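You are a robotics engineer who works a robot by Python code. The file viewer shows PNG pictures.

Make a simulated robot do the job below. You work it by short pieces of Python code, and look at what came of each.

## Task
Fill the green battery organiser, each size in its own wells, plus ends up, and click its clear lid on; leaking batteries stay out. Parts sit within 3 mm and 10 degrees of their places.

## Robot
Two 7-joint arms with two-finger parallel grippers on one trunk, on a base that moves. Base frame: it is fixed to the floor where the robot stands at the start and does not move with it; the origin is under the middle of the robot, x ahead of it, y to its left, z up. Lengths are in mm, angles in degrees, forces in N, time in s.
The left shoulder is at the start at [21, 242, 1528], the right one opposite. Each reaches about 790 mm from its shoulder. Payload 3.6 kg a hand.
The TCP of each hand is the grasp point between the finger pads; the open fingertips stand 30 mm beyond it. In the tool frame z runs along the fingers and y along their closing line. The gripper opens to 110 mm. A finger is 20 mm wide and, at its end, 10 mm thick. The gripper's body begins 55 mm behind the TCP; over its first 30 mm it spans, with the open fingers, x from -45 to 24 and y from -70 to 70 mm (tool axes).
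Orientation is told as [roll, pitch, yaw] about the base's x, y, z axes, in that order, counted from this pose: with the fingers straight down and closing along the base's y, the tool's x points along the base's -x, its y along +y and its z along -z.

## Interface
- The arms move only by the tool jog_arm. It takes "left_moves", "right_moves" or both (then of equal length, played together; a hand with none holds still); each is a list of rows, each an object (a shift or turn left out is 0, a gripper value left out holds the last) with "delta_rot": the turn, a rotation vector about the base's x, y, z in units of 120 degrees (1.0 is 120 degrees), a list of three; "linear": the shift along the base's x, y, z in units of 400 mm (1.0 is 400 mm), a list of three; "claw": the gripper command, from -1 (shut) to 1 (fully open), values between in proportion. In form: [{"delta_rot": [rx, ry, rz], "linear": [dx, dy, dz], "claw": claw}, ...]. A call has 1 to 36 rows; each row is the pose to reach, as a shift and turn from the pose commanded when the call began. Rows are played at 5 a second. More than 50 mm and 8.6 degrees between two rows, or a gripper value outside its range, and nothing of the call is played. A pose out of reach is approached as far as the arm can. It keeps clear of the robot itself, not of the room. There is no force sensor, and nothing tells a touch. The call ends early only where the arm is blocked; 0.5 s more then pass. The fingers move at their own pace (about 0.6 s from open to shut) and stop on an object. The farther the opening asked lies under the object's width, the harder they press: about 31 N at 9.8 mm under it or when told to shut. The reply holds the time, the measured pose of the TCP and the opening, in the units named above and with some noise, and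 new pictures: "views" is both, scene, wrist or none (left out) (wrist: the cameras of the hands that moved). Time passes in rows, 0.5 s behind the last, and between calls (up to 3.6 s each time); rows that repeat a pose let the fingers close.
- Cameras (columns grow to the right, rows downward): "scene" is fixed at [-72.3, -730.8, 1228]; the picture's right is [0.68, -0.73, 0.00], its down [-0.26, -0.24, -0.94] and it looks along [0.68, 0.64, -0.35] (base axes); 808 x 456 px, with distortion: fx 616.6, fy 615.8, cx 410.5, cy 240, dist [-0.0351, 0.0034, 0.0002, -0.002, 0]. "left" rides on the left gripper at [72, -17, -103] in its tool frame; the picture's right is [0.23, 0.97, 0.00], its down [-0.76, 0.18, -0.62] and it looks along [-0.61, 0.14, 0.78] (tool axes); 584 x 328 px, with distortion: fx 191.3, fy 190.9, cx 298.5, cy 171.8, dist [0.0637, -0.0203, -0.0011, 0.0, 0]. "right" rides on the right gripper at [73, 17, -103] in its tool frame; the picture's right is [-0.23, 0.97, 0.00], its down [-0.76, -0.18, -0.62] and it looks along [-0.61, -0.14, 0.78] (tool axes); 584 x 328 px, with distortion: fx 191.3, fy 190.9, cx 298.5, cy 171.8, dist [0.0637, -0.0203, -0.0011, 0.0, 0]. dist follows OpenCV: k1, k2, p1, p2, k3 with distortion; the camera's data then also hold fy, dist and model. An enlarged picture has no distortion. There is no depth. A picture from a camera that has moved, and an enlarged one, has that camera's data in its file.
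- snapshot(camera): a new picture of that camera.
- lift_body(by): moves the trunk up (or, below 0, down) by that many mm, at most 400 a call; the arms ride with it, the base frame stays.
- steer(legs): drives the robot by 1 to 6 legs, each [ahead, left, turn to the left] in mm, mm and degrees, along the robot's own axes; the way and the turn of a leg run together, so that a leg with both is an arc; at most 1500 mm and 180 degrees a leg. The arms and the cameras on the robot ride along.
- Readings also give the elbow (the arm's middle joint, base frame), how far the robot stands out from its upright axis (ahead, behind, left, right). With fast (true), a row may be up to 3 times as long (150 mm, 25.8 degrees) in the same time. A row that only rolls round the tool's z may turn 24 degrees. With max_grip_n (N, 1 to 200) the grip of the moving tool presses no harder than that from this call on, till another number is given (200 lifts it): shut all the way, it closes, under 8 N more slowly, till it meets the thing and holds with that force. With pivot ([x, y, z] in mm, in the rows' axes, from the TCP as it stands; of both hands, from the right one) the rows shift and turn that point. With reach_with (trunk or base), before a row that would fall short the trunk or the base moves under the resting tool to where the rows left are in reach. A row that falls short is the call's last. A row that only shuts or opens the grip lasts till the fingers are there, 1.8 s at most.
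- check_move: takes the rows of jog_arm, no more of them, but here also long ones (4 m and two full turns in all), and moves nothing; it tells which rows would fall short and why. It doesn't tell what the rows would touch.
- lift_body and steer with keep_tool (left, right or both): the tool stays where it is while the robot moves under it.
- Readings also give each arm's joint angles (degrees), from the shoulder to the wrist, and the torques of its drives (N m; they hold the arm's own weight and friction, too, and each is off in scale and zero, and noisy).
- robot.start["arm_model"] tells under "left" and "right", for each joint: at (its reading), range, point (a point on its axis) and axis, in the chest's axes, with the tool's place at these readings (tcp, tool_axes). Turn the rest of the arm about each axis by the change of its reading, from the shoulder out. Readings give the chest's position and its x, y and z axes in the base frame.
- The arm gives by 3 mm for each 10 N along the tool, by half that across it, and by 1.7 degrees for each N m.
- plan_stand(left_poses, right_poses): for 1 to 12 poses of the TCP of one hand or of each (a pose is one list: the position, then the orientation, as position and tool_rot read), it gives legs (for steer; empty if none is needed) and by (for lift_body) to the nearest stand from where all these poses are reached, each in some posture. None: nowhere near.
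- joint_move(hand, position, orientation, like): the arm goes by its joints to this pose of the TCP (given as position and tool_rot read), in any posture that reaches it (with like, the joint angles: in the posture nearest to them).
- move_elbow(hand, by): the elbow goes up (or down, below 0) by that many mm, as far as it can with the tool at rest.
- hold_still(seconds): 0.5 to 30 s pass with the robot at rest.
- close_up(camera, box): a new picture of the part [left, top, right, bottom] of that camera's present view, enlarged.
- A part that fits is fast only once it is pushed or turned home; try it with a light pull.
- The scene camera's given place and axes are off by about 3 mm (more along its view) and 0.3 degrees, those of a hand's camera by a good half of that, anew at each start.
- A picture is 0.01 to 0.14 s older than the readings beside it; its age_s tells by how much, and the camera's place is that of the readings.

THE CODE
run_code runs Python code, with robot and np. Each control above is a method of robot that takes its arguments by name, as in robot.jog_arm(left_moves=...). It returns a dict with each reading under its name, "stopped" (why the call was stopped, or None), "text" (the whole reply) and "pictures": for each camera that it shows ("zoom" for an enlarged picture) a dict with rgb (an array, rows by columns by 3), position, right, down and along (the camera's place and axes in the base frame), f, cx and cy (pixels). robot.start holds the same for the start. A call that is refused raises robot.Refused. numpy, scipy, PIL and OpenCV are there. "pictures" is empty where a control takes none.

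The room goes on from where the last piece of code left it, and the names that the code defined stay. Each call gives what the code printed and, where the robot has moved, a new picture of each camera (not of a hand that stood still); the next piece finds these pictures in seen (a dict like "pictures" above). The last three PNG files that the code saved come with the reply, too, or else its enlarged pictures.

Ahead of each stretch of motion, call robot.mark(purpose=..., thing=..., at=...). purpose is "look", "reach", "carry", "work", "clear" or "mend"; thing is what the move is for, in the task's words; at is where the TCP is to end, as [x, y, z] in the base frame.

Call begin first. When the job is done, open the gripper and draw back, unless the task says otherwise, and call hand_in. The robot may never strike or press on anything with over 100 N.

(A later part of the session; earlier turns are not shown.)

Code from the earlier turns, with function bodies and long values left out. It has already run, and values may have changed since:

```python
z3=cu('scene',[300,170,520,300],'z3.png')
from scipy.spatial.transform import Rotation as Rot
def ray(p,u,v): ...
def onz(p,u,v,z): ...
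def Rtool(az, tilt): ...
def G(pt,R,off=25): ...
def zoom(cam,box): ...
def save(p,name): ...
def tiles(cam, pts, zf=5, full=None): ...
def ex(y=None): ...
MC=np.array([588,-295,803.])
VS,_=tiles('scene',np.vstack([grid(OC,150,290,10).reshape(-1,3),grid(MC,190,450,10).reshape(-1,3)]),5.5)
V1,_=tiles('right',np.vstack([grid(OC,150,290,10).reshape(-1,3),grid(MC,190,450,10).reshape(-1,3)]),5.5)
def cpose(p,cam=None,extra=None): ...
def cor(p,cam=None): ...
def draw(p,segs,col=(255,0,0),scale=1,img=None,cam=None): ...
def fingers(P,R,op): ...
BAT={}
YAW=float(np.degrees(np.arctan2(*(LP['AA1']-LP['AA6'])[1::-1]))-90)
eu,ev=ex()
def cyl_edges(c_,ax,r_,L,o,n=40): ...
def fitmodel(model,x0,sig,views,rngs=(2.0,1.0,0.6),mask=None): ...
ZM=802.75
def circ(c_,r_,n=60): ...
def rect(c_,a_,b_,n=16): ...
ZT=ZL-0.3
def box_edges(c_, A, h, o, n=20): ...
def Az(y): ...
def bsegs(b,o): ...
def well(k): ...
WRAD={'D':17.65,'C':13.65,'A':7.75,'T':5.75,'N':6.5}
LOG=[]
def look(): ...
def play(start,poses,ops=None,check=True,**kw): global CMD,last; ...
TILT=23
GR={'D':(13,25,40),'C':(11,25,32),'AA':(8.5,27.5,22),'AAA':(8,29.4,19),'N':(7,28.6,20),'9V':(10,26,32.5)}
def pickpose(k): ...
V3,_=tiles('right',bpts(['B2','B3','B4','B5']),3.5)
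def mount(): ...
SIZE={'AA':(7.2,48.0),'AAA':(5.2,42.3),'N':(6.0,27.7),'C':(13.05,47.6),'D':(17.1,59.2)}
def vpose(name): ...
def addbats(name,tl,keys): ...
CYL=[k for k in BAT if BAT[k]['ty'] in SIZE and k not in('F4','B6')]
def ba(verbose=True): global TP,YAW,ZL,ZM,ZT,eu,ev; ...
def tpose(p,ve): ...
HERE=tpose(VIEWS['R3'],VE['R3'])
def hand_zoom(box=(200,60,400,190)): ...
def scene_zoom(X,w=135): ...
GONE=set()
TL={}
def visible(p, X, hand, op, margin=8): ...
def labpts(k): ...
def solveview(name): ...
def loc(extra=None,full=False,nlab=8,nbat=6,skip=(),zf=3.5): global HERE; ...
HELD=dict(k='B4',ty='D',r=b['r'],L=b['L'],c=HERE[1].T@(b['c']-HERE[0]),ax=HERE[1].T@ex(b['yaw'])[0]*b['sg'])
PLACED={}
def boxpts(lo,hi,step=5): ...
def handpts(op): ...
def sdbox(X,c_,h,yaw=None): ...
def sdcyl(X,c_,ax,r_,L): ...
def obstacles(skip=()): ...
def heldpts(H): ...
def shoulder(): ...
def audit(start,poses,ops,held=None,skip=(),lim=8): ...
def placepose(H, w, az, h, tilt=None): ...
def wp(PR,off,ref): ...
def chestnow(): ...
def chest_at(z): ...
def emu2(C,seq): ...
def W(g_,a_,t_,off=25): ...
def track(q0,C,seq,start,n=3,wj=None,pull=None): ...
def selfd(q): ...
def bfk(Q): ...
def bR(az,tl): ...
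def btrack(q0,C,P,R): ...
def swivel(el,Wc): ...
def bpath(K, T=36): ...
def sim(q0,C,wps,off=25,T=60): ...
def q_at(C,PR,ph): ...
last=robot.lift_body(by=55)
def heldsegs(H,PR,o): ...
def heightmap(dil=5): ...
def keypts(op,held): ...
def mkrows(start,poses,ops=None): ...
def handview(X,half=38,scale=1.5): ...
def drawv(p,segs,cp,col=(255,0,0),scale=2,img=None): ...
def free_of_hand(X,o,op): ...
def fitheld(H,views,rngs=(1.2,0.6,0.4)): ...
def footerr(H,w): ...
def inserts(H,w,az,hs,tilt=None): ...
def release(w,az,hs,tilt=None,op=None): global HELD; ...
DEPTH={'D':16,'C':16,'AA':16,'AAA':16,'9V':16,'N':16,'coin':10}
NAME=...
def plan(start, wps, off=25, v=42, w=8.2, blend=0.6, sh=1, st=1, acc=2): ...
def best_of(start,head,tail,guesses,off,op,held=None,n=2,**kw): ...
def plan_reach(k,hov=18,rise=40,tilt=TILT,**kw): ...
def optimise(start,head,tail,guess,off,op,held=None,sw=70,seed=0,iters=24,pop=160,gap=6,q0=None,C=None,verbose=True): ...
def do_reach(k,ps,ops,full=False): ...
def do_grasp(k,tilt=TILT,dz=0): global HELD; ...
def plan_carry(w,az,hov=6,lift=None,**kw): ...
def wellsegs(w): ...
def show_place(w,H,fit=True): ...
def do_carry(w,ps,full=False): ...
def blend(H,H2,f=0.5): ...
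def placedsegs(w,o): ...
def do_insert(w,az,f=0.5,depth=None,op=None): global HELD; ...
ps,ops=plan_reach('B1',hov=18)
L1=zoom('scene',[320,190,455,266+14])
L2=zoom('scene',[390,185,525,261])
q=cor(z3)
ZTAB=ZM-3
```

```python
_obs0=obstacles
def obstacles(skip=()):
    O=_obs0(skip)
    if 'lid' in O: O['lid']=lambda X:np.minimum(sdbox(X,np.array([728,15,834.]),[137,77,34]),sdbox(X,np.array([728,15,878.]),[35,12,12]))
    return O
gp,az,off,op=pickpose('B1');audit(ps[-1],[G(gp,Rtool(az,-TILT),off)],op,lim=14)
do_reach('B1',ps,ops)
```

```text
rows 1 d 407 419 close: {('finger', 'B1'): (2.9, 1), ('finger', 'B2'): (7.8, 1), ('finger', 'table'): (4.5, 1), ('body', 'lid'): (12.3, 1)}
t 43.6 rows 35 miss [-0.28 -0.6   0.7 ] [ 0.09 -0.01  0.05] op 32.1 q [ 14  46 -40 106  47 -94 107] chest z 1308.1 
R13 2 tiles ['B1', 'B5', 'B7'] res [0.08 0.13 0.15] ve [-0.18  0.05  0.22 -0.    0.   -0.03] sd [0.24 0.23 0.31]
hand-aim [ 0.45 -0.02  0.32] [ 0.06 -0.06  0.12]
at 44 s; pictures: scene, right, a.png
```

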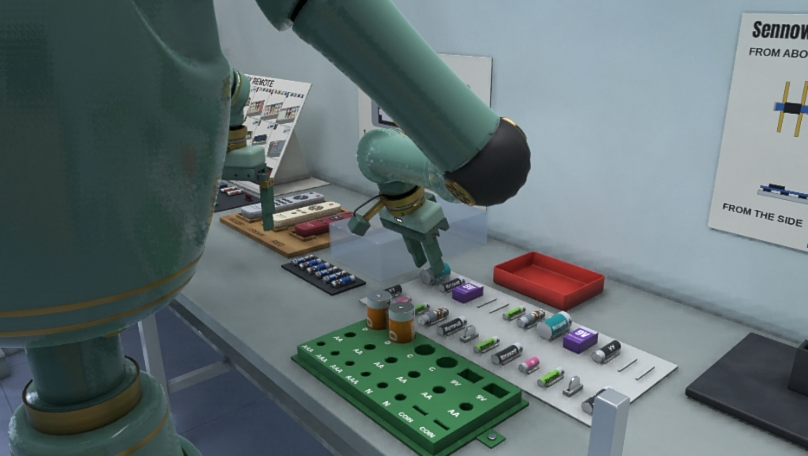

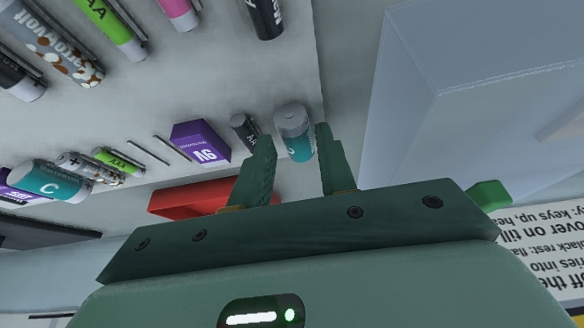

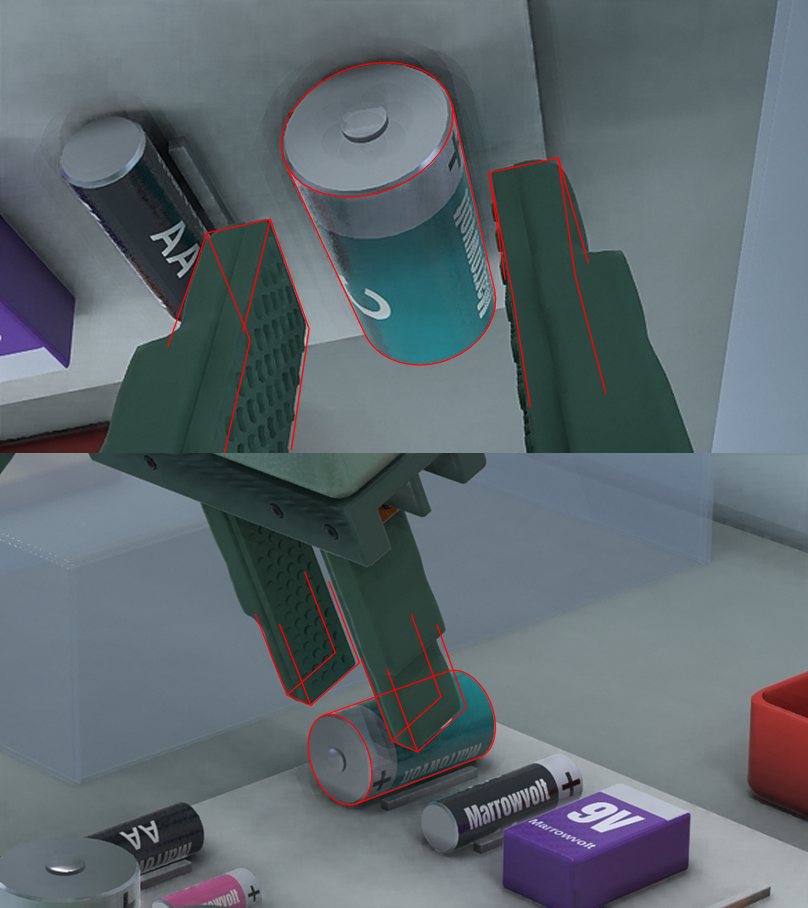

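```python
def extra_view(pts,zf=3):
    tl,_=tiles('right',pts,zf)
    for q in tl: q.update({k:TL['last'][0][k] for k in('position','right','down','along')})
    return tl,TL['pose']
LIDV=[extra_view(np.vstack([np.linspace([591,-43,z],[850,-72,z],15) for z in (800,867)]+[np.linspace([591,-43,z],[603,103,z],8) for z in (800,867)]+[[[728,15,880]]]))]
for k in ('F4','B6'):
    b=BAT[k];b['r'],b['L']=SIZE['AA'];b['c'][2]=ZM+7.2
    x,q=fitmodel(lambda x,o:bsegs({**b,'c':np.r_[x,b['c'][2]]},o),b['c'][:2],[3,3],[(VS,None),(V1,vpose('R1'))],(1.5,0.8,0.5));b['c'][:2]=x;print(k,x,q)
    if k not in CYL: CYL.append(k)
def do_grasp(k,tilt=TILT,dz=0):
    global HELD
    gp,az,off,op=pickpose(k);b=BAT[k];aim=G(gp+[0,0,dz],Rtool(az,-tilt),off);h=HERE[0][2]-aim[0][2]
    ps=[(aim[0]+[0,0,h*f],aim[1]) for f in (0.72,0.38,0.12,0)]
    robot.mark(purpose='reach',thing=NAME[b['ty']],at=aim[0].tolist())
    play(HERE,ps+[aim]*2,[op]*5+[0]);GONE.add(k)
    loc(extra=np.vstack(bsegs(b,look()['position']))[::3])
    print('hand-aim',HERE[0]-aim[0],Rot.from_matrix(HERE[1]@aim[1].T).as_rotvec(degrees=True))
    HELD=dict(k=k,ty=b['ty'],r=b['r'],L=b['L'],c=HERE[1].T@(b['c']-HERE[0]),ax=HERE[1].T@ex(b['yaw'])[0]*b['sg'],tilt=tilt)
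    if b['ty']=='9V': HELD['h']=b['h']
    print('in hand',HELD['c'],HELD['ax']);HELD['c'][1]=0;HELD['ax'][1]=0;HELD['ax']/=np.linalg.norm(HELD['ax'])
    cp=TL['pose'];h=handview(b['c'],42 if b['r']>10 else 30);a=scene_zoom(b['c']+[0,0,10]);op=2*b['r']
    try: HELD=fitheld(HELD,[([h],cp)],sig=[0.5,0.3,0.5,0.4,0.3])
    except Exception as e: print('fit failed',e)
    i1=drawv(h,heldsegs(HELD,HERE,cp['position']),cp,scale=1.384);i2=draw(a,heldsegs(HELD,HERE,cpose(a)['position'])+fingers(*HERE,op))
    save(np.vstack([i1[:,:808],i2[:,:i1.shape[1]]]),'a.png')
_cyl0=cyl_edges
def cyl_edges(c_,ax,r_,L,o,n=40,ch=0.25):
    s=_cyl0(c_,ax,r_,L-1.5,o,n)[:2];e=_cyl0(c_,ax,r_-ch,L-ch,o,n)[2:];return s+e
def fitheld(H,views,rngs=(1.2,0.6,0.4),sig=(0.5,0.3,0.4,1.0,0.4)):
    a_=H['ax'];y_=np.array([0,1.,0]);n_=np.cross(a_,y_);piv=H['c']+a_*(H['L']/2-GR[H['ty']][0])
    def mk(x):
        R=Rot.from_rotvec(y_*x[3]+n_*x[4],degrees=True).as_matrix();return {**H,'c':piv+R@(H['c']-piv)+x[0]*n_+x[1]*y_+x[2]*a_,'ax':R@a_}
    x,q=fitmodel(lambda x,o:heldsegs(mk(x),HERE,o),np.zeros(5),sig,views,rngs,mask=lambda X,o,tl:free_of_hand(X,o,2*H['r']))
    print('held fit (n,y,axis,pitch,yaw)',x,q);return mk(x)
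do_grasp('B1')
ps=plan_carry('C1',38)
```

```text
F4 [ 539.12 -205.47] (252, 0.65)
B6 [ 629.14 -314.61] (167, 0.9)
t 45.6 rows 6 miss [-0.84 -1.4   0.24] [ 0.06  0.08 -0.26] op 25.0 q [ 14  44 -41 103  44 -91 106] chest z 1308.1 
R14 2 tiles ['B6', 'B7'] res [0.09 0.2 ] ve [ 0.58  0.48  0.73 -0.01  0.05 -0.03] sd [0.53 0.3  0.51]
hand-aim [ 0.46 -0.45 -0.38] [-0.01  0.08 -0.24]
in hand [-11.5    0.5   29.44] [ 0.92 -0.   -0.39]
held fit (n,y,axis,pitch,yaw) [-0.3   0.15 -0.41 -0.45 -0.22] (82, 0.79)
[42.0, 42.1, 42.1, 42.1] cost 42.0 {'parts': [31.5, 7.9, 2.1, 0.0, 0.0, 0.0, 0.6, 0.0], 'marg': [57, 67, 56, 10, 84, 55, 64], 'cam': 66, 'sp': 11, 'sw': 90, 'clear': 13.1, 'q': [-8, 75, -90, 107, -63, -92, -7]} [[536, -226, 869, -126, -3], [523, -262, 871, -38, 30], [486, -273, 872, 12, 54]]
rows 33 d 289 419 close: {('held', 'table'): (3.7, 1)}
insertion: rows 3 d 404 424 close: {('finger', 'D2'): (5.3, 2)}
every row is in reach
at 46 s; pictures: scene, right, a.png
```

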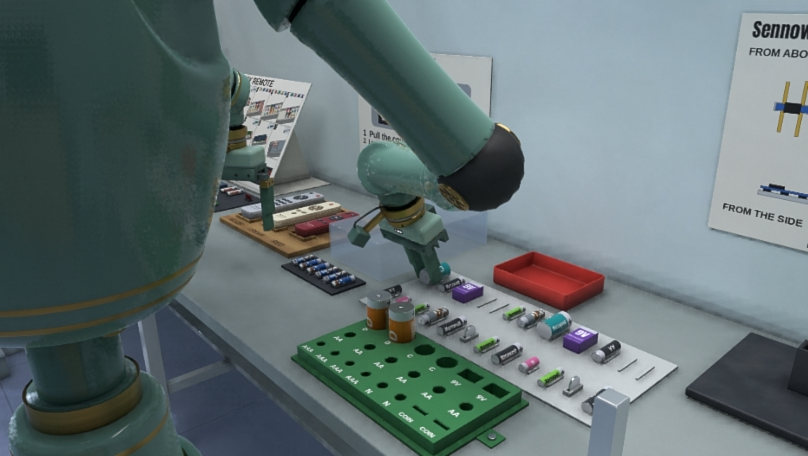

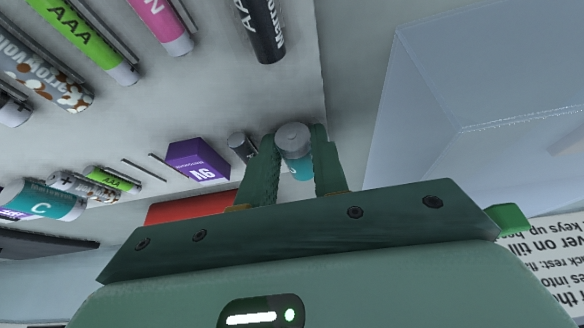

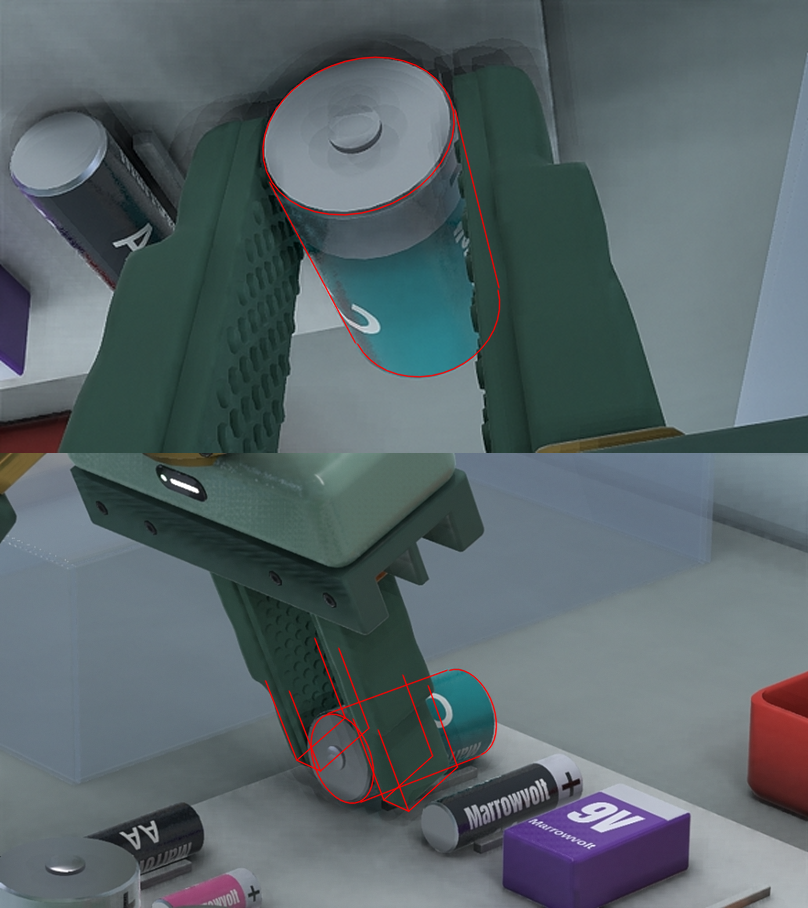

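```python
do_carry('C1',ps,True)
```

```text
t 52.7 rows 33 miss [-2.79 -1.7  -1.  ] [ 0.02  0.11 -0.22] op 25.0 q [ -8  75 -90 107 -63 -92  -7] chest z 1308.4 
scene [ 1.12 -0.75 -1.37  0.3  -0.04  0.24] sd [0.76 0.49 1.03 0.02 0.05 0.03]
right [ 2.39 -0.09  2.49  0.11  0.14 -0.09] sd [0.1  0.24 0.38 0.04 0.04 0.04]
ZL,ZM [820.68 803.39] D1 [ 431.44 -174.4   820.68] yaw -5.69 sd [0.37 0.37 0.31 0.27] tool [ 23.6  -63.85  25.31  46.11  55.93   9.74  30.21]
R4 4 rms 0.07 max 0.09 [-0.11 -0.2   0.82 -0.    0.01 -0.05]
R5 6 rms 0.06 max 0.11 [-0.65  0.12  0.29 -0.01  0.   -0.04]
R6 6 rms 0.11 max 0.15 [ 0.25 -0.13  0.31  0.01  0.01  0.01]
R9 6 rms 0.1 max 0.13 [-0.09  0.4   0.17  0.    0.01  0.04]
R11 6 rms 0.15 max 0.23 [ 0.44 -0.21 -0.26  0.02  0.02  0.06]
R15 7 rms 0.31 max 0.76 [-0.03 -0.06  0.49 -0.02 -0.03 -0.05]
R15 4 tiles ['AA1', 'F8', 'F7', 'F5', 'F4', 'F3', 'B7'] res [0.03 0.21 0.92 0.05 0.32 0.07 0.23] ve [-0.03 -0.06  0.49 -0.02 -0.03 -0.05] sd [0.25 0.21 0.14]
hand-aim [-2.35 -0.36 -0.03] [-0.    0.13 -0.26]
foot-well [-2.31 -0.56  5.89] axis [-0.    0.18]
held fit (n,y,axis,pitch,yaw) [ 0.27 -0.21  0.05 -0.79 -0.03] (93, 0.91)
foot-well [-2.62 -0.55  5.94] axis [0.6  0.68]
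at 53 s; pictures: scene, right, a.png
```

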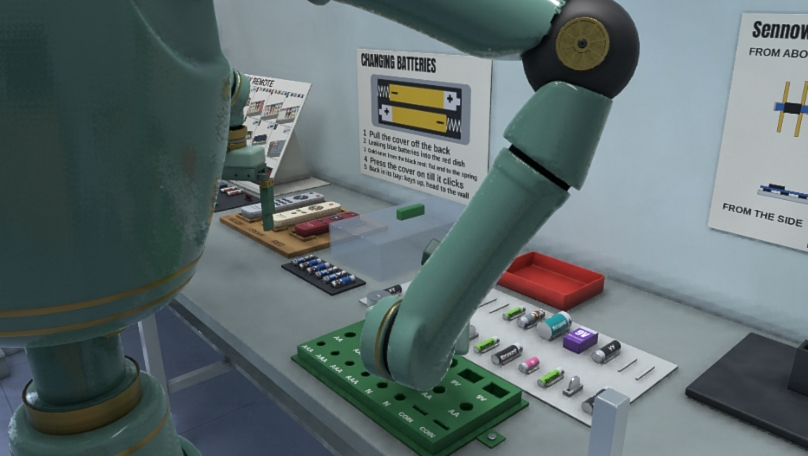

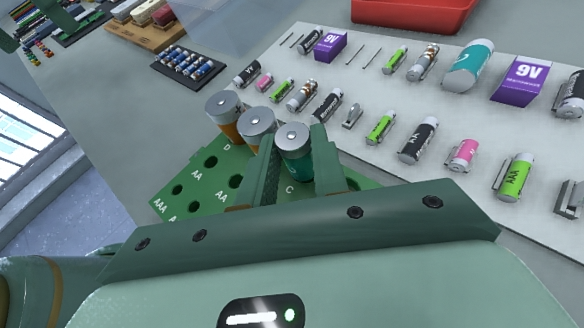

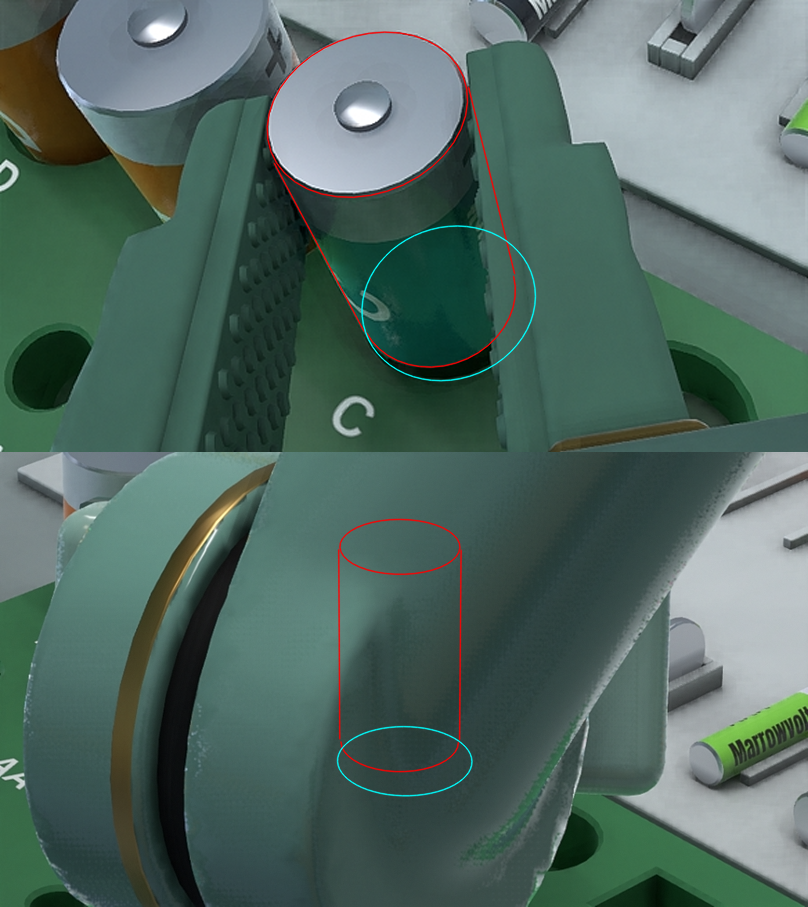

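```python
def hist(n=20):
    prev=None
    for l in LOG[-n:]:
        if l.get('cmd') is None or 'true' not in l: prev=None;continue
        e=l['true'][0]-l['cmd'][0];er=Rot.from_matrix(l['true'][1]@l['cmd'][1].T).as_rotvec(degrees=True)
        print(l['t'],'e',e,'er',er,'step',None if prev is None else (l['cmd'][0]-prev['cmd'][0]).round(1),'read-true',(l['read'][0]-l['true'][0]).round(1),'op',l['op']);prev=l
hist()
```

```text
12.0 e [-1.99  0.61  0.06] er [0.05 0.1  0.07] step None read-true [-1.   1.3  1.5] op 32.9
19.8 e [-0.6   0.47  0.76] er [0.12 0.44 0.01] step None read-true [-0.4 -0.   0.6] op 32.9
21.9 e [-1.09  0.97  0.73] er [0.05 0.19 0.02] step [  0.5  -0.4 -12.7] read-true [1.  0.9 0.4] op 32.9
23.4 e [-1.91 -0.55 -0.02] er [-0.13  0.42  0.08] step [  0.5  -0.5 -11. ] read-true [ 0.5  0.4 -0.3] op 40.3
28.0 e [-0.25 -0.49 -0.33] er [ 0.12  0.13 -0.04] step [ 201.8 -298.8    2.4] read-true [ 0.3 -0.5 -0. ] op 40.3
29.7 e [ 0.61 -0.17  0.25] er [-0.29  0.1   0.01] step [ -1.3  -0.3 -20. ] read-true [ 0.  -0.2  1.1] op 33.2
33.6 e [ 0.54 -0.25 -1.19] er [-0.02  0.32 -0.07] step [-205.   246.8   39.1] read-true [-1.3  0.8  1.9] op 33.2
36.0 e [-0.09 -0.22 -0.22] er [-0.12  0.15  0.28] step [ -0.3  -0.1 -20.1] read-true [0.4 1.3 0.7] op 39.9
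43.6 e [ 0.37 -0.25  0.11] er [-0.23 -0.22  0.12] step [194.6 129.3  -5.2] read-true [ 0.3  0.9 -0.3] op 32.1
45.6 e [ 0.83 -0.7  -0.27] er [-0.24 -0.14 -0.12] step [ -0.5   0.  -18.3] read-true [-0.8  0.4 -0.9] op 25.0
52.7 e [-1.52 -1.06 -0.3 ] er [-0.01  0.33 -0.03] step [-197.7 -172.3   33.4] read-true [0.2 0.9 1.8] op 25.0
at 53 s; pictures: none, as the robot has not moved
```

```python
def expect():
    # the arm's offset from its aim tends back to its mean: how it should change by the next move
    E=np.array([l['true'][0]-l['cmd'][0] for l in LOG[4:] if l.get('cmd') is not None and 'true' in l])
    return -0.3*(E[-1]-E.mean(0))
def enter(w,az,f=0.5,d=4):
    global HELD
    if f: HELD=blend(HELD,TL['H2'],f)
    H=HELD;P,R=HERE;h0=(P+R@(H['c']-H['ax']*H['L']/2))[2]-ZT
    ps=inserts(H,w,az,[min(h0-1.2,4),2,0.3,-1.8,-d]);aim=ps[-1];de=expect();ps=[(p-de,r_) for p,r_ in ps]
    robot.mark(purpose='carry',thing=NAME[H['ty']],at=placepose(H,w,az,-DEPTH[H['ty']])[0].tolist())
    play(HERE,ps,check=False)
    loc(extra=aim[0]+heldpts(H)@aim[1].T,skip=tuple(PLACED))
    dp=HERE[0]-aim[0];dr=Rot.from_matrix(HERE[1]@aim[1].T).as_rotvec(degrees=True);print('hand-aim',dp,dr,'torques',np.array(last['right_joint torques'])-LOG[-2]['tq'])
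    show_place(w,H);H2=TL['H2'];slip=np.linalg.norm((H2['c']-H2['ax']*H['L']/2)-(H['c']-H['ax']*H['L']/2))
    ok=dp[2]<1.6 and np.abs(dr).max()<0.9 and slip<1.8;print('slip',round(slip,2),'OK' if ok else 'DOUBT');return ok
def seat(w,az,depth=None,op=None):
    H=HELD;d=depth or DEPTH[H['ty']]-0.3
    aim=release(w,az,[x for x in(-7.5,-12) if x>-d+2]+[-d+1.2,-d],op=op)
    loc(skip=tuple(PLACED),extra=np.vstack(placedsegs(w,look()['position']))[::3])
    print('hand-aim',HERE[0]-aim[0],Rot.from_matrix(HERE[1]@aim[1].T).as_rotvec(degrees=True))
    cp=TL['pose'];h=handview(well(w)+[0,0,(H['L']-16)*0.6],42 if H['r']>10 else 32)
    save(drawv(h,placedsegs(w,cp['position']),cp,scale=1.4),'b.png')
if enter('C1',38):
    seat('C1',38)
    ps,ops=plan_reach('B7',hov=18);print(robot.check_move(right_moves=mkrows(HERE,ps[:36]))['text'])
```

```text
t 54.0 rows 5 miss [1.33 0.38 0.09] [-0.13  0.08  0.18] op 25.0 q [ -8  73 -90 105 -64 -91  -6] chest z 1308.3 
R16 5 tiles ['AA1', 'T1', 'F8', 'F7', 'F5', 'F4', 'F3', 'B7'] res [0.03 0.07 0.23 0.53 0.11 0.04 0.06 0.16] ve [ 0.33  0.81 -0.91  0.    0.   -0.05] sd [0.23 0.19 0.11]
hand-aim [ 0.2  -0.06  1.03] [-0.2   0.19  0.25] torques [ 0.82 -0.76  0.83 -0.59  0.05 -0.18 -0.01]
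foot-well [-0.02 -0.14 -3.07] axis [0.19 0.2 ]
held fit (n,y,axis,pitch,yaw) [ 0.02 -0.07  0.01 -0.8  -0.22] (92, 0.93)
foot-well [-0.36 -0.49 -3.06] axis [0.68 0.86]
slip 0.49 OK
t 55.4 rows 6 miss [-0.65  1.24 -1.48] [ 0.01 -0.24 -0.45] op 32.1 q [ -8  71 -89 102 -63 -92  -6] chest z 1308.3 
R17 5 tiles ['AA2', 'AA1', 'T1', 'F8', 'F9', 'F7', 'F10', 'F5', 'F4'] res [0.04 0.04 0.08 0.07 0.06 0.17 0.1  0.09 0.08] ve [ 0.41  0.45 -0.27 -0.    0.01 -0.06] sd [0.2  0.16 0.09]
hand-aim [-0.98  1.05 -1.01] [ 0.06 -0.32 -0.34]
[26.3, 26.3, 26.5, 26.5] cost 26.3 {'parts': [15.2, 8.0, 2.2, 0.0, 0.0, 0.9, 0.1, 0.0], 'marg': [56, 54, 57, 15, 40, 68, 41], 'cam': 78, 'sp': 18, 'sw': 73, 'clear': 13.0, 'q': [31, 68, -56, 61, 122, -94, -131]} [[504, -270, 897, 29, 59], [569, -273, 894, 15, 43], [597, -300, 877, -11, 8]]
rows 18 d 312 546 close: {('finger', 'D2'): (5.4, 1), ('finger', 'C1'): (1.7, 1), ('finger', 'B7'): (5.6, 18)}
every row is in reach
at 55 s; pictures: scene, right, a.png, b.png
```

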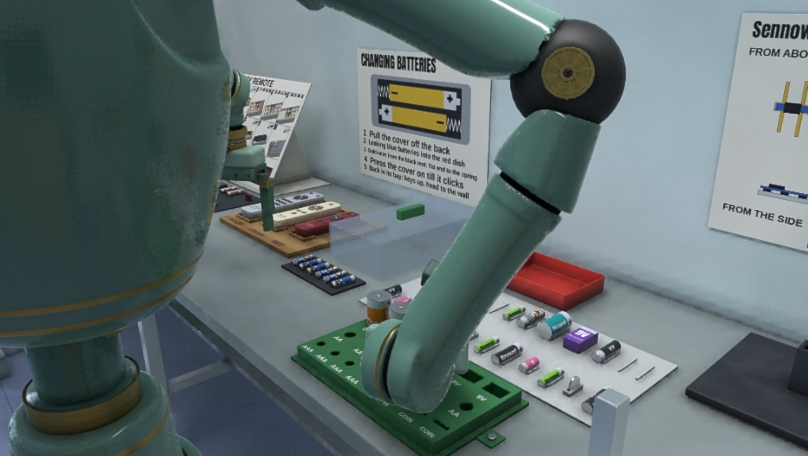

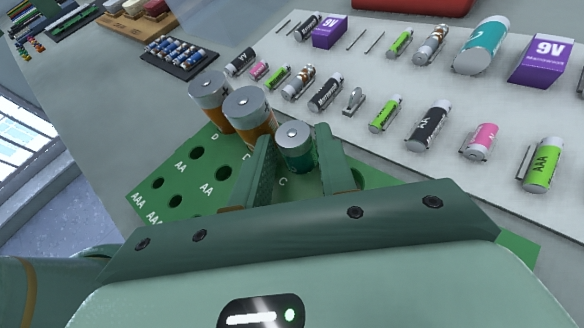

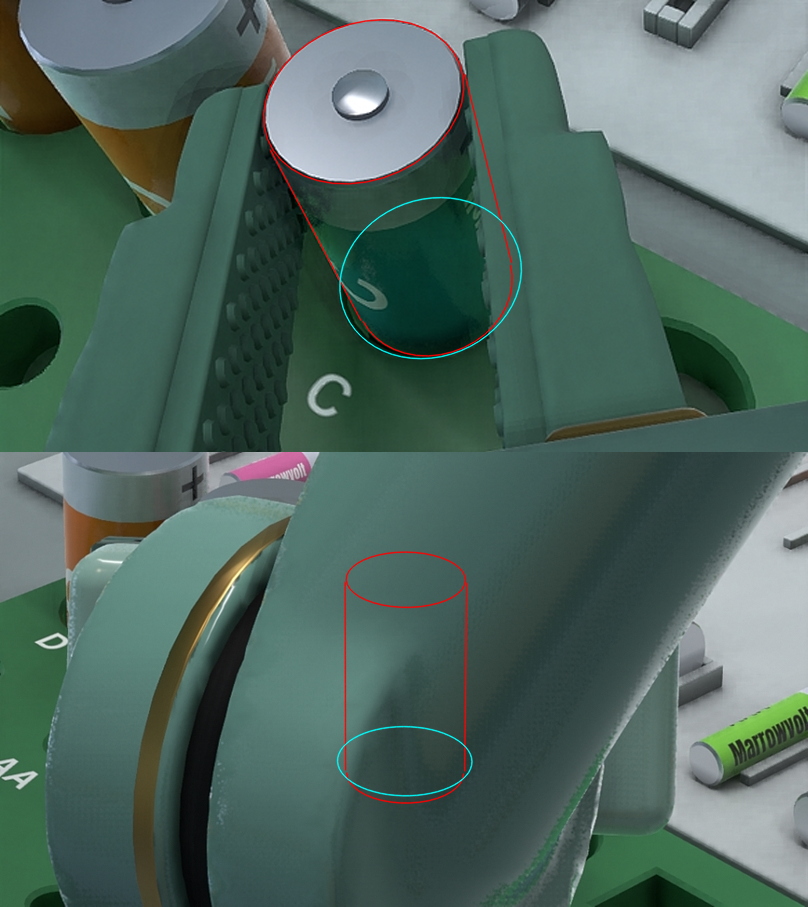

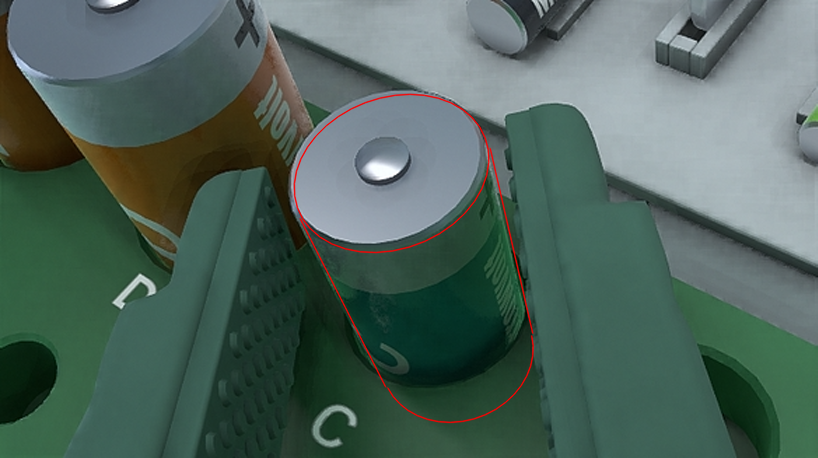

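```python
do_reach('B7',ps,ops)
assert np.abs(HERE[0]-ps[-1][0]).max()<3.5
do_grasp('B7');import shutil;shutil.copy('a.png','c.png')
assert abs(last['right_opening']-25)<1.5
ps=plan_carry('C2',30)
```

```text
t 59.4 rows 18 miss [ 0.23 -0.66  1.48] [ 0.29 -0.02 -0.07] op 32.1 q [  32   68  -57   62  122  -94 -131] chest z 1308.0 
R18 3 tiles ['B7', 'B9', 'B5', 'F8', 'F10', 'F7'] res [0.04 0.19 0.08 0.05 0.14 0.17] ve [-0.02 -0.19 -0.94 -0.01  0.01 -0.05] sd [0.22 0.21 0.26]
hand-aim [ 0.76 -0.14  2.57] [ 0.33 -0.02 -0.01]
t 61.0 rows 6 miss [ 0.87 -1.51 -1.76] [-0.07  0.11 -0.06] op 24.6 q [  31   65  -57   56  120  -93 -134] chest z 1307.9 
R19 3 tiles ['B9', 'B5', 'B2'] res [0.04 0.19 0.21] ve [-0.28  0.45  0.15 -0.01  0.02 -0.05] sd [0.24 0.21 0.22]
hand-aim [ 0.97 -0.86 -0.84] [-0.08  0.17  0.  ]
in hand [-12.99  -0.8   29.68] [ 0.92  0.   -0.39]
held fit (n,y,axis,pitch,yaw) [-0.29 -0.02  0.22 -0.09 -0.12] (91, 0.87)
[25.5, 25.5, 25.7, 25.7] cost 25.5 {'parts': [13.9, 7.7, 2.2, 0.0, 0.0, 1.4, 0.5, 0.0], 'marg': [52, 56, 59, 17, 40, 64, 38], 'cam': 72, 'sp': 20, 'sw': 89, 'clear': 9.7, 'q': [-14, 75, -88, 106, -56, -100, -1]} [[612, -316, 859, -5, -2], [596, -290, 874, 2, 35], [548, -286, 886, 15, 51]]
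rows 16 d 325 557 close: {('held', 'table'): (3.8, 1)}
insertion: rows 3 d 408 428 close: {('finger', 'C1'): (2.5, 3)}
every row is in reach
at 61 s; pictures: scene, right, a.png, c.png
```

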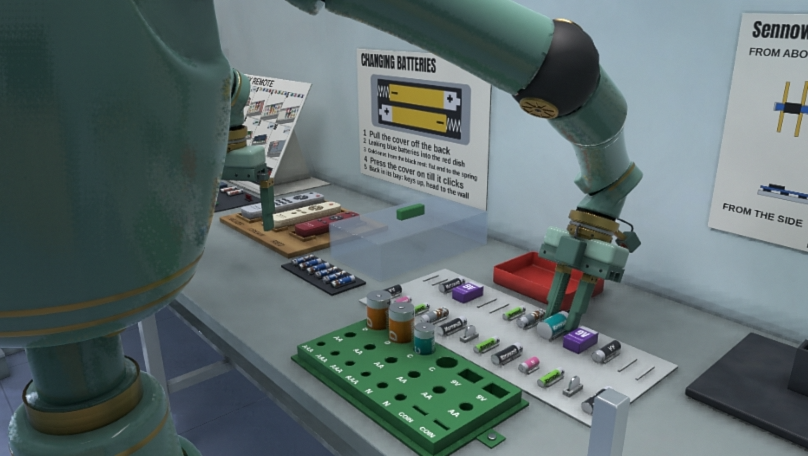

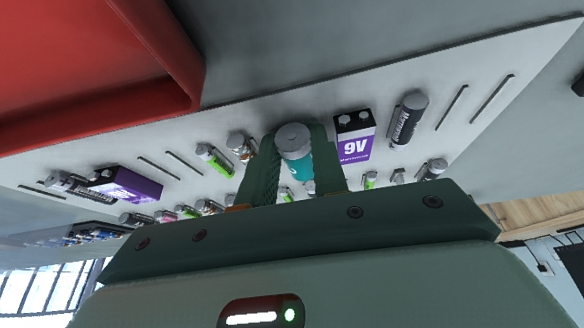

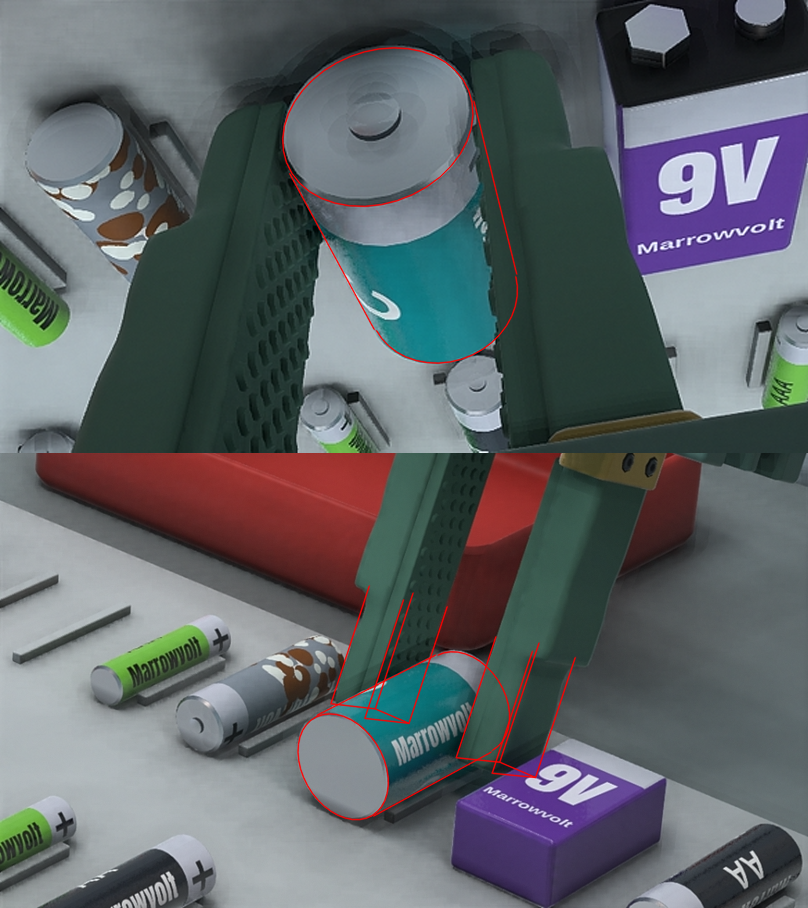

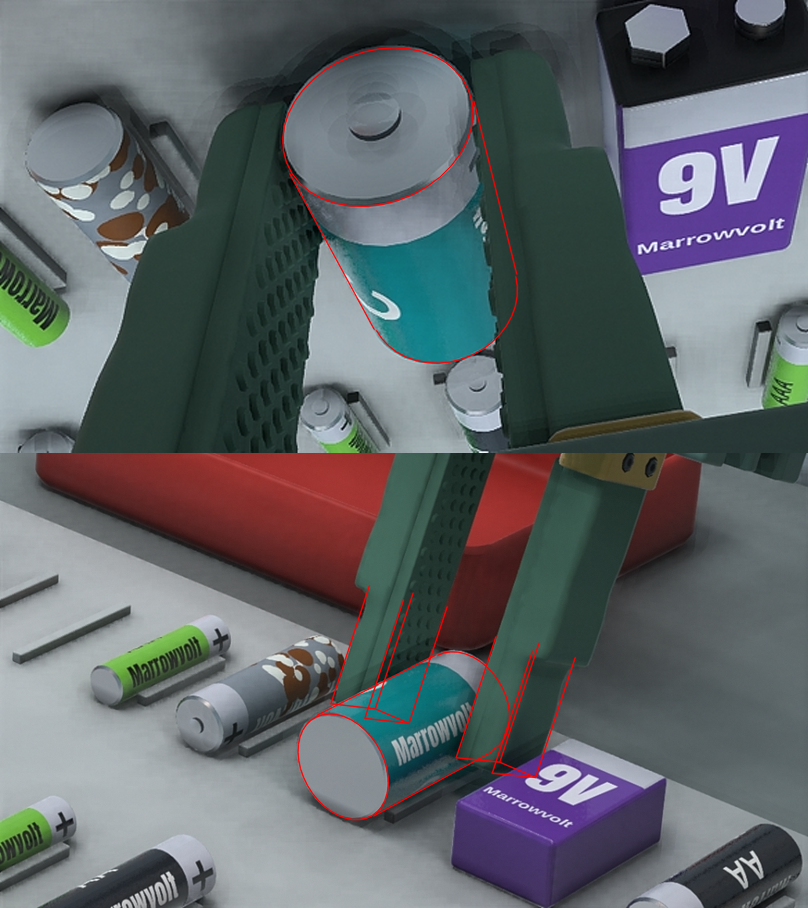

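```python
v9=extra_view(np.vstack([np.vstack(bsegs(BAT[k],look()['position']))[::3] for k in ('B3','B8')]),3.5)
for k in ('B3','B8'):
    b=BAT[k];vs_=[(VS,None),(V1,vpose('R1')),v9]+([(V3,vpose('R3'))] if k=='B3' else [])
    c0=b['c']+(eu*(42.3-(b['c']-MC)@eu) if k=='B3' else 0)
    x,q=fitmodel(lambda x,o:box_edges(x[:3],Az(x[3]),x[4:7],o),np.r_[c0,YAW,22.4,12.9,8.4],[3,2,1,1,.5,.3,.3],vs_,(1.8,1.0,0.5))
    print(k,x,(x[:3]-MC)@eu,(x[:3]-MC)@ev,x[2]-ZM,q);b.update(c=x[:3],yaw=x[3],h=x[4:7],r=13.25,L=2*x[4])
ps=plan_carry('C2',40)
do_carry('C2',ps)
```

```text
B3 [ 640.42 -193.47  811.74   -5.67   21.71   12.84    8.29] 42.08736532652247 106.23424155060604 8.357468610415367 (220, 0.81)
B8 [ 618.71 -400.19  812.16   -5.74   22.22   12.8     8.27] 40.993865208526636 -101.62308563525714 8.778042966681369 (300, 0.95)
[26.5, 26.5, 26.6, 26.6] cost 26.5 {'parts': [15.3, 7.7, 2.3, 0.0, 0.0, 0.8, 0.5, 0.0], 'marg': [53, 57, 58, 19, 40, 68, 38], 'cam': 77, 'sp': 18, 'sw': 89, 'clear': 11.2, 'q': [-13, 77, -88, 102, -67, -93, 0]} [[606, -304, 864, -12, 9], [594, -287, 875, 5, 37], [546, -284, 886, 23, 53]]
rows 18 d 329 557 close: {('held', 'table'): (3.6, 1)}
insertion: rows 3 d 423 442 close: {}
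every row is in reach
t 65.6 rows 18 miss [ 1.31 -0.94 -2.93] [ 0.39 -0.06 -0.15] op 24.7 q [-15  77 -86 101 -68 -93   1] chest z 1307.9 
R20 5 tiles ['AA2', 'T2', 'AA1', 'T1', 'F9', 'F8', 'F7', 'F5', 'F4', 'B9'] res [0.01 0.04 0.06 0.05 0.2  0.89 0.33 0.13 0.06 0.28] ve [-0.35  0.7  -0.34 -0.02 -0.02 -0.07] sd [0.21 0.2  0.1 ]
hand-aim [-0.05 -0.54 -2.34] [ 0.37 -0.12 -0.12]
foot-well [ 0.13 -0.33  3.78] axis [-0.2  -0.28]
held fit (n,y,axis,pitch,yaw) [ 0.66 -0.12  0.28 -1.19 -0.18] (93, 0.92)
foot-well [ 0.04 -0.39  4.07] axis [0.6  0.63]
at 66 s; pictures: scene, right, a.png
```

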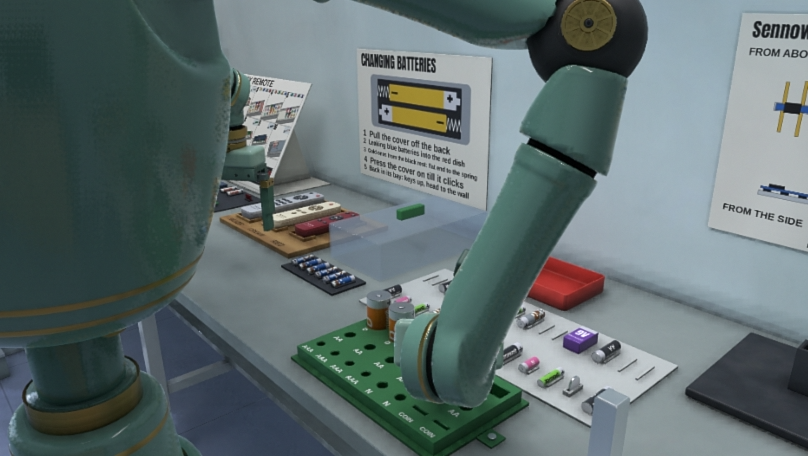

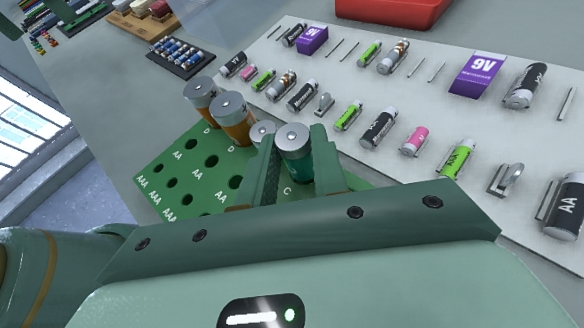

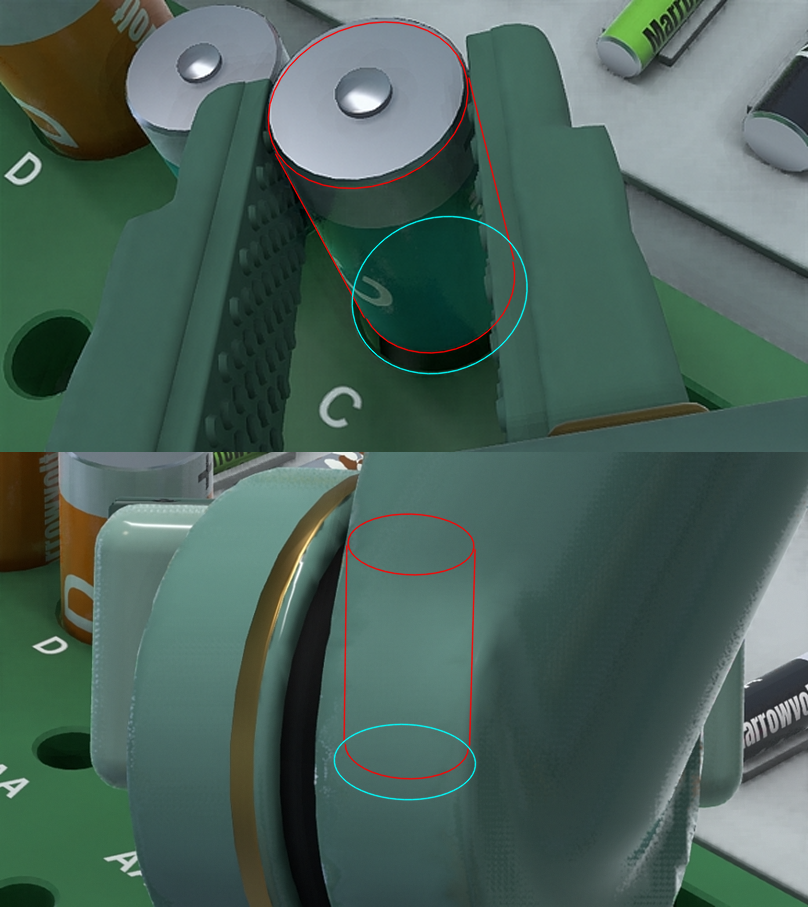

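```python
def drift(ps):
    # on a long move the arm's offset from its aim returns to its mean; allow for that
    de=expect()/0.3;n=len(ps);return [(p-de*min(1,max(0,(i-1)/(n*0.6))),r_) for i,(p,r_) in enumerate(ps)]
def do_reach(k,ps,ops,full=False):
    robot.mark(purpose='reach',thing=NAME[BAT[k]['ty']],at=(ps[-1][0]).tolist())
    play(HERE,drift(ps),ops);aim=ps[-1]
    loc(full=full,extra=np.vstack(bsegs(BAT[k],look()['position']))[::3])
    print('hand-aim',HERE[0]-aim[0],Rot.from_matrix(HERE[1]@aim[1].T).as_rotvec(degrees=True))
    cp=TL['pose'];h=handview(BAT[k]['c'],40);a=scene_zoom(BAT[k]['c']+[0,0,10]);op=last['right_opening']
    i1=drawv(h,bsegs(BAT[k],cp['position']),cp,scale=1.384);i2=draw(a,bsegs(BAT[k],cpose(a)['position'])+fingers(*HERE,op+1))
    save(np.vstack([i1[:,:808],i2[:,:i1.shape[1]]]),'c.png')
def do_carry(w,ps,full=False):
    H=HELD;robot.mark(purpose='carry',thing=NAME[H['ty']],at=ps[-1][0].tolist())
    play(HERE,drift(ps),None);aim=ps[-1]
    loc(extra=aim[0]+heldpts(H)@aim[1].T,full=full,skip=tuple(PLACED))
    print('hand-aim',HERE[0]-aim[0],Rot.from_matrix(HERE[1]@aim[1].T).as_rotvec(degrees=True));show_place(w,H)
for k,v in (('B3',106.2),('B8',-101.6)):
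    b=BAT[k];b['c']=MC+eu*(41.0 if k=='B8' else 41.4)+ev*v;b['c'][2]=ZM+8.75;b['h']=np.array([22.4,12.85,8.35]);b['L']=45.2;b['yaw']=YAW
if enter('C2',40):
    seat('C2',40)
    ps,ops=plan_reach('B8',hov=18);print(robot.check_move(right_moves=mkrows(HERE,ps[:36]))['text'])
```

```text
t 66.9 rows 5 miss [0.63 0.13 0.9 ] [-0.22  0.24 -0.24] op 24.7 q [-15  76 -86 100 -68 -93   1] chest z 1307.9 
R21 5 tiles ['AA3', 'AA2', 'T2', 'AA1', 'T1', 'F9', 'F8', 'F7', 'F5', 'F4', 'B9'] res [0.06 0.03 0.02 0.04 0.05 0.06 0.07 0.39 0.07 0.08 0.13] ve [-0.2   0.25 -0.33  0.02 -0.04 -0.07] sd [0.17 0.17 0.1 ]
hand-aim [ 0.11 -0.03  1.01] [-0.18  0.22 -0.12] torques [ 0.55 -0.03  0.34  0.08  0.09  0.01 -0.07]
foot-well [-0.04 -0.21 -3.1 ] axis [0.22 0.18]
held fit (n,y,axis,pitch,yaw) [ 0.19  0.01  0.17 -1.13 -0.31] (93, 0.92)
foot-well [-0.32 -0.7  -2.91] axis [0.89 1.14]
slip 0.59 OK
t 69.1 rows 6 miss [-1.48 -0.81 -1.07] [-0.29 -0.34  0.32] op 31.9 q [-14  73 -85  96 -69 -92   2] chest z 1307.9 
R22 6 tiles ['AA3', 'AA2', 'T2', 'AA1', 'T1', 'F9', 'F8', 'F7', 'F5', 'B9'] res [0.08 0.04 0.03 0.06 0.06 0.01 0.05 0.34 0.08 0.11] ve [ 0.33 -0.11 -0.51 -0.   -0.05 -0.05] sd [0.17 0.17 0.1 ]
hand-aim [-0.47 -0.3  -0.49] [-0.22 -0.37  0.35]
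[28.0, 28.1, 28.2, 28.2] cost 28.0 {'parts': [15.4, 8.7, 2.4, 0.0, 0.0, 1.8, 0.0, 0.0], 'marg': [49, 54, 61, 18, 40, 68, 33], 'cam': 76, 'sp': 19, 'sw': 70, 'clear': 18.4, 'q': [25, 68, -49, 56, 121, -95, -138]} [[527, -292, 892, 26, 56], [582, -293, 881, 8, 38], [606, -324, 862, -11, 1]]
rows 18 d 325 558 close: {('finger', 'C2'): (2.6, 2), ('finger', 'B8'): (3.4, 18)}
every row is in reach
at 69 s; pictures: scene, right, a.png, b.png
```

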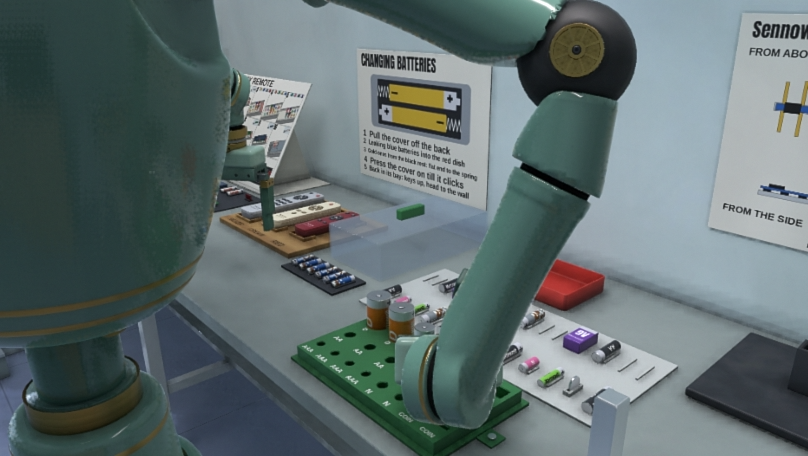

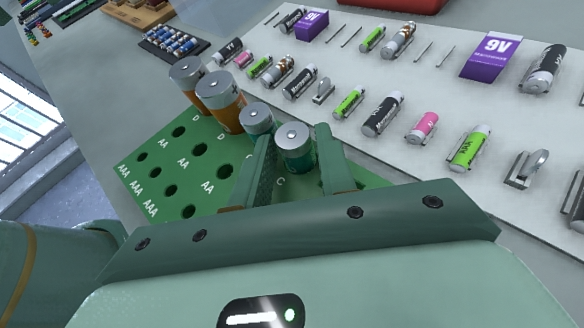

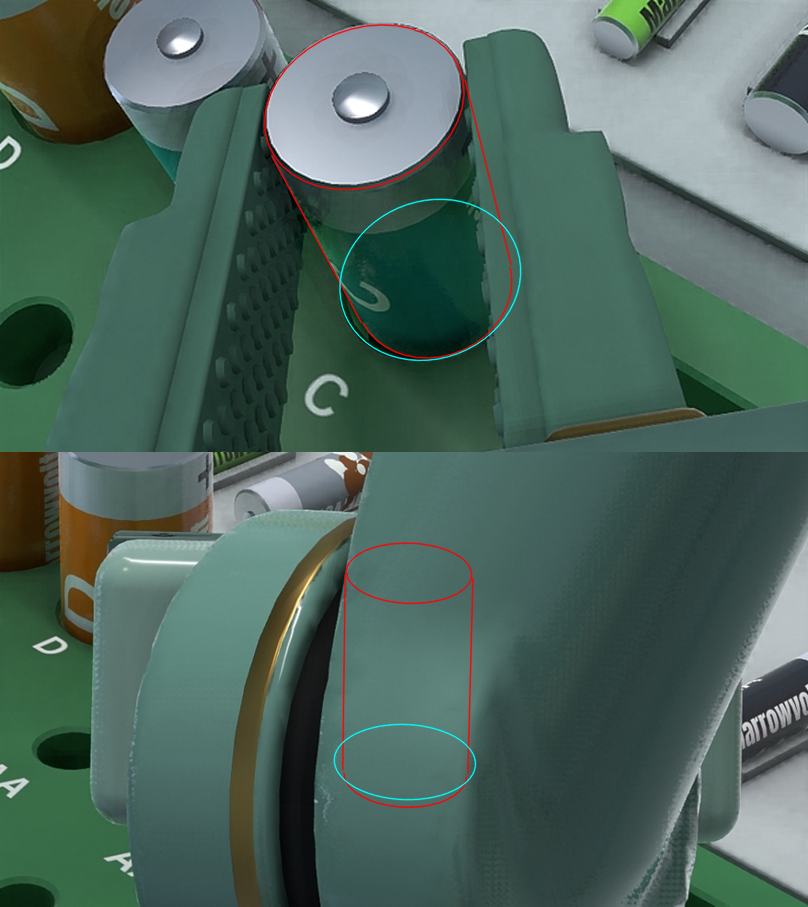

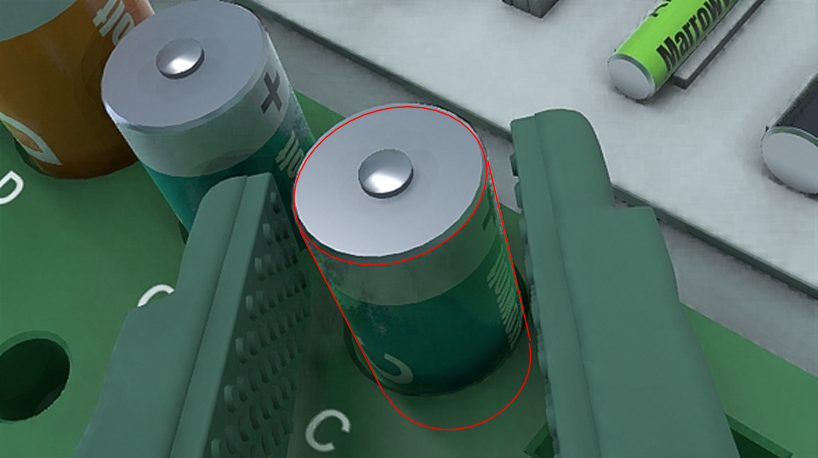

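```python
do_reach('B8',ps,ops)
assert np.abs(HERE[0]-ps[-1][0]).max()<3.0
GR['9V']=(10,27.3,32.5)
do_grasp('B8')
ps=plan_carry('V1',YAW,hov=7)
```

```text
t 73.3 rows 18 miss [0.3  0.81 0.7 ] [-0.02  0.03 -0.44] op 31.9 q [  27   69  -52   56  123  -94 -138] chest z 1307.8 
R23 4 tiles ['B9', 'B6', 'B5', 'F9', 'B2', 'F3'] res [0.23 0.18 0.22 0.13 0.28 0.27] ve [ 0.16 -0.39 -0.22  0.05  0.03 -0.03] sd [0.21 0.22 0.24]
hand-aim [ 0.77 -0.42 -0.16] [-0.06 -0.03 -0.41]
t 74.7 rows 6 miss [-1.59  1.35 -0.99] [0.03 0.07 0.08] op 25.3 q [  27   66  -52   51  121  -93 -141] chest z 1307.8 
R24 3 tiles ['B6'] res [0.07] ve [-0.6   0.   -0.28  0.   -0.02 -0.  ] sd [0.37 0.25 0.57]
hand-aim [-0.95  1.   -0.2 ] [-0.02  0.09  0.04]
in hand [-10.67   0.87  31.65] [ 0.92  0.   -0.39]
held fit (n,y,axis,pitch,yaw) [ 0.13  0.07 -0.74  0.62  0.1 ] (74, 0.95)
[29.2, 29.2, 29.8, 30.1] cost 29.2 {'parts': [12.8, 9.1, 2.5, 0.0, 3.8, 1.1, 0.1, 0.0], 'marg': [40, 60, 73, 17, 39, 40, 31], 'cam': 52, 'sp': 18, 'sw': 82, 'clear': 8.8, 'q': [-24, 66, -73, 114, -19, -122, 8]} [[613, -304, 851, -9, 4], [608, -295, 855, -11, 32], [493, -336, 877, -4, 56]]
rows 15 d 322 566 close: {('held', 'table'): (3.0, 1), ('finger', 'C2'): (3.5, 15)}
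insertion: rows 3 d 377 399 close: {('finger', 'C2'): (0.8, 3)}
every row is in reach
at 75 s; pictures: scene, right, c.png, a.png
```

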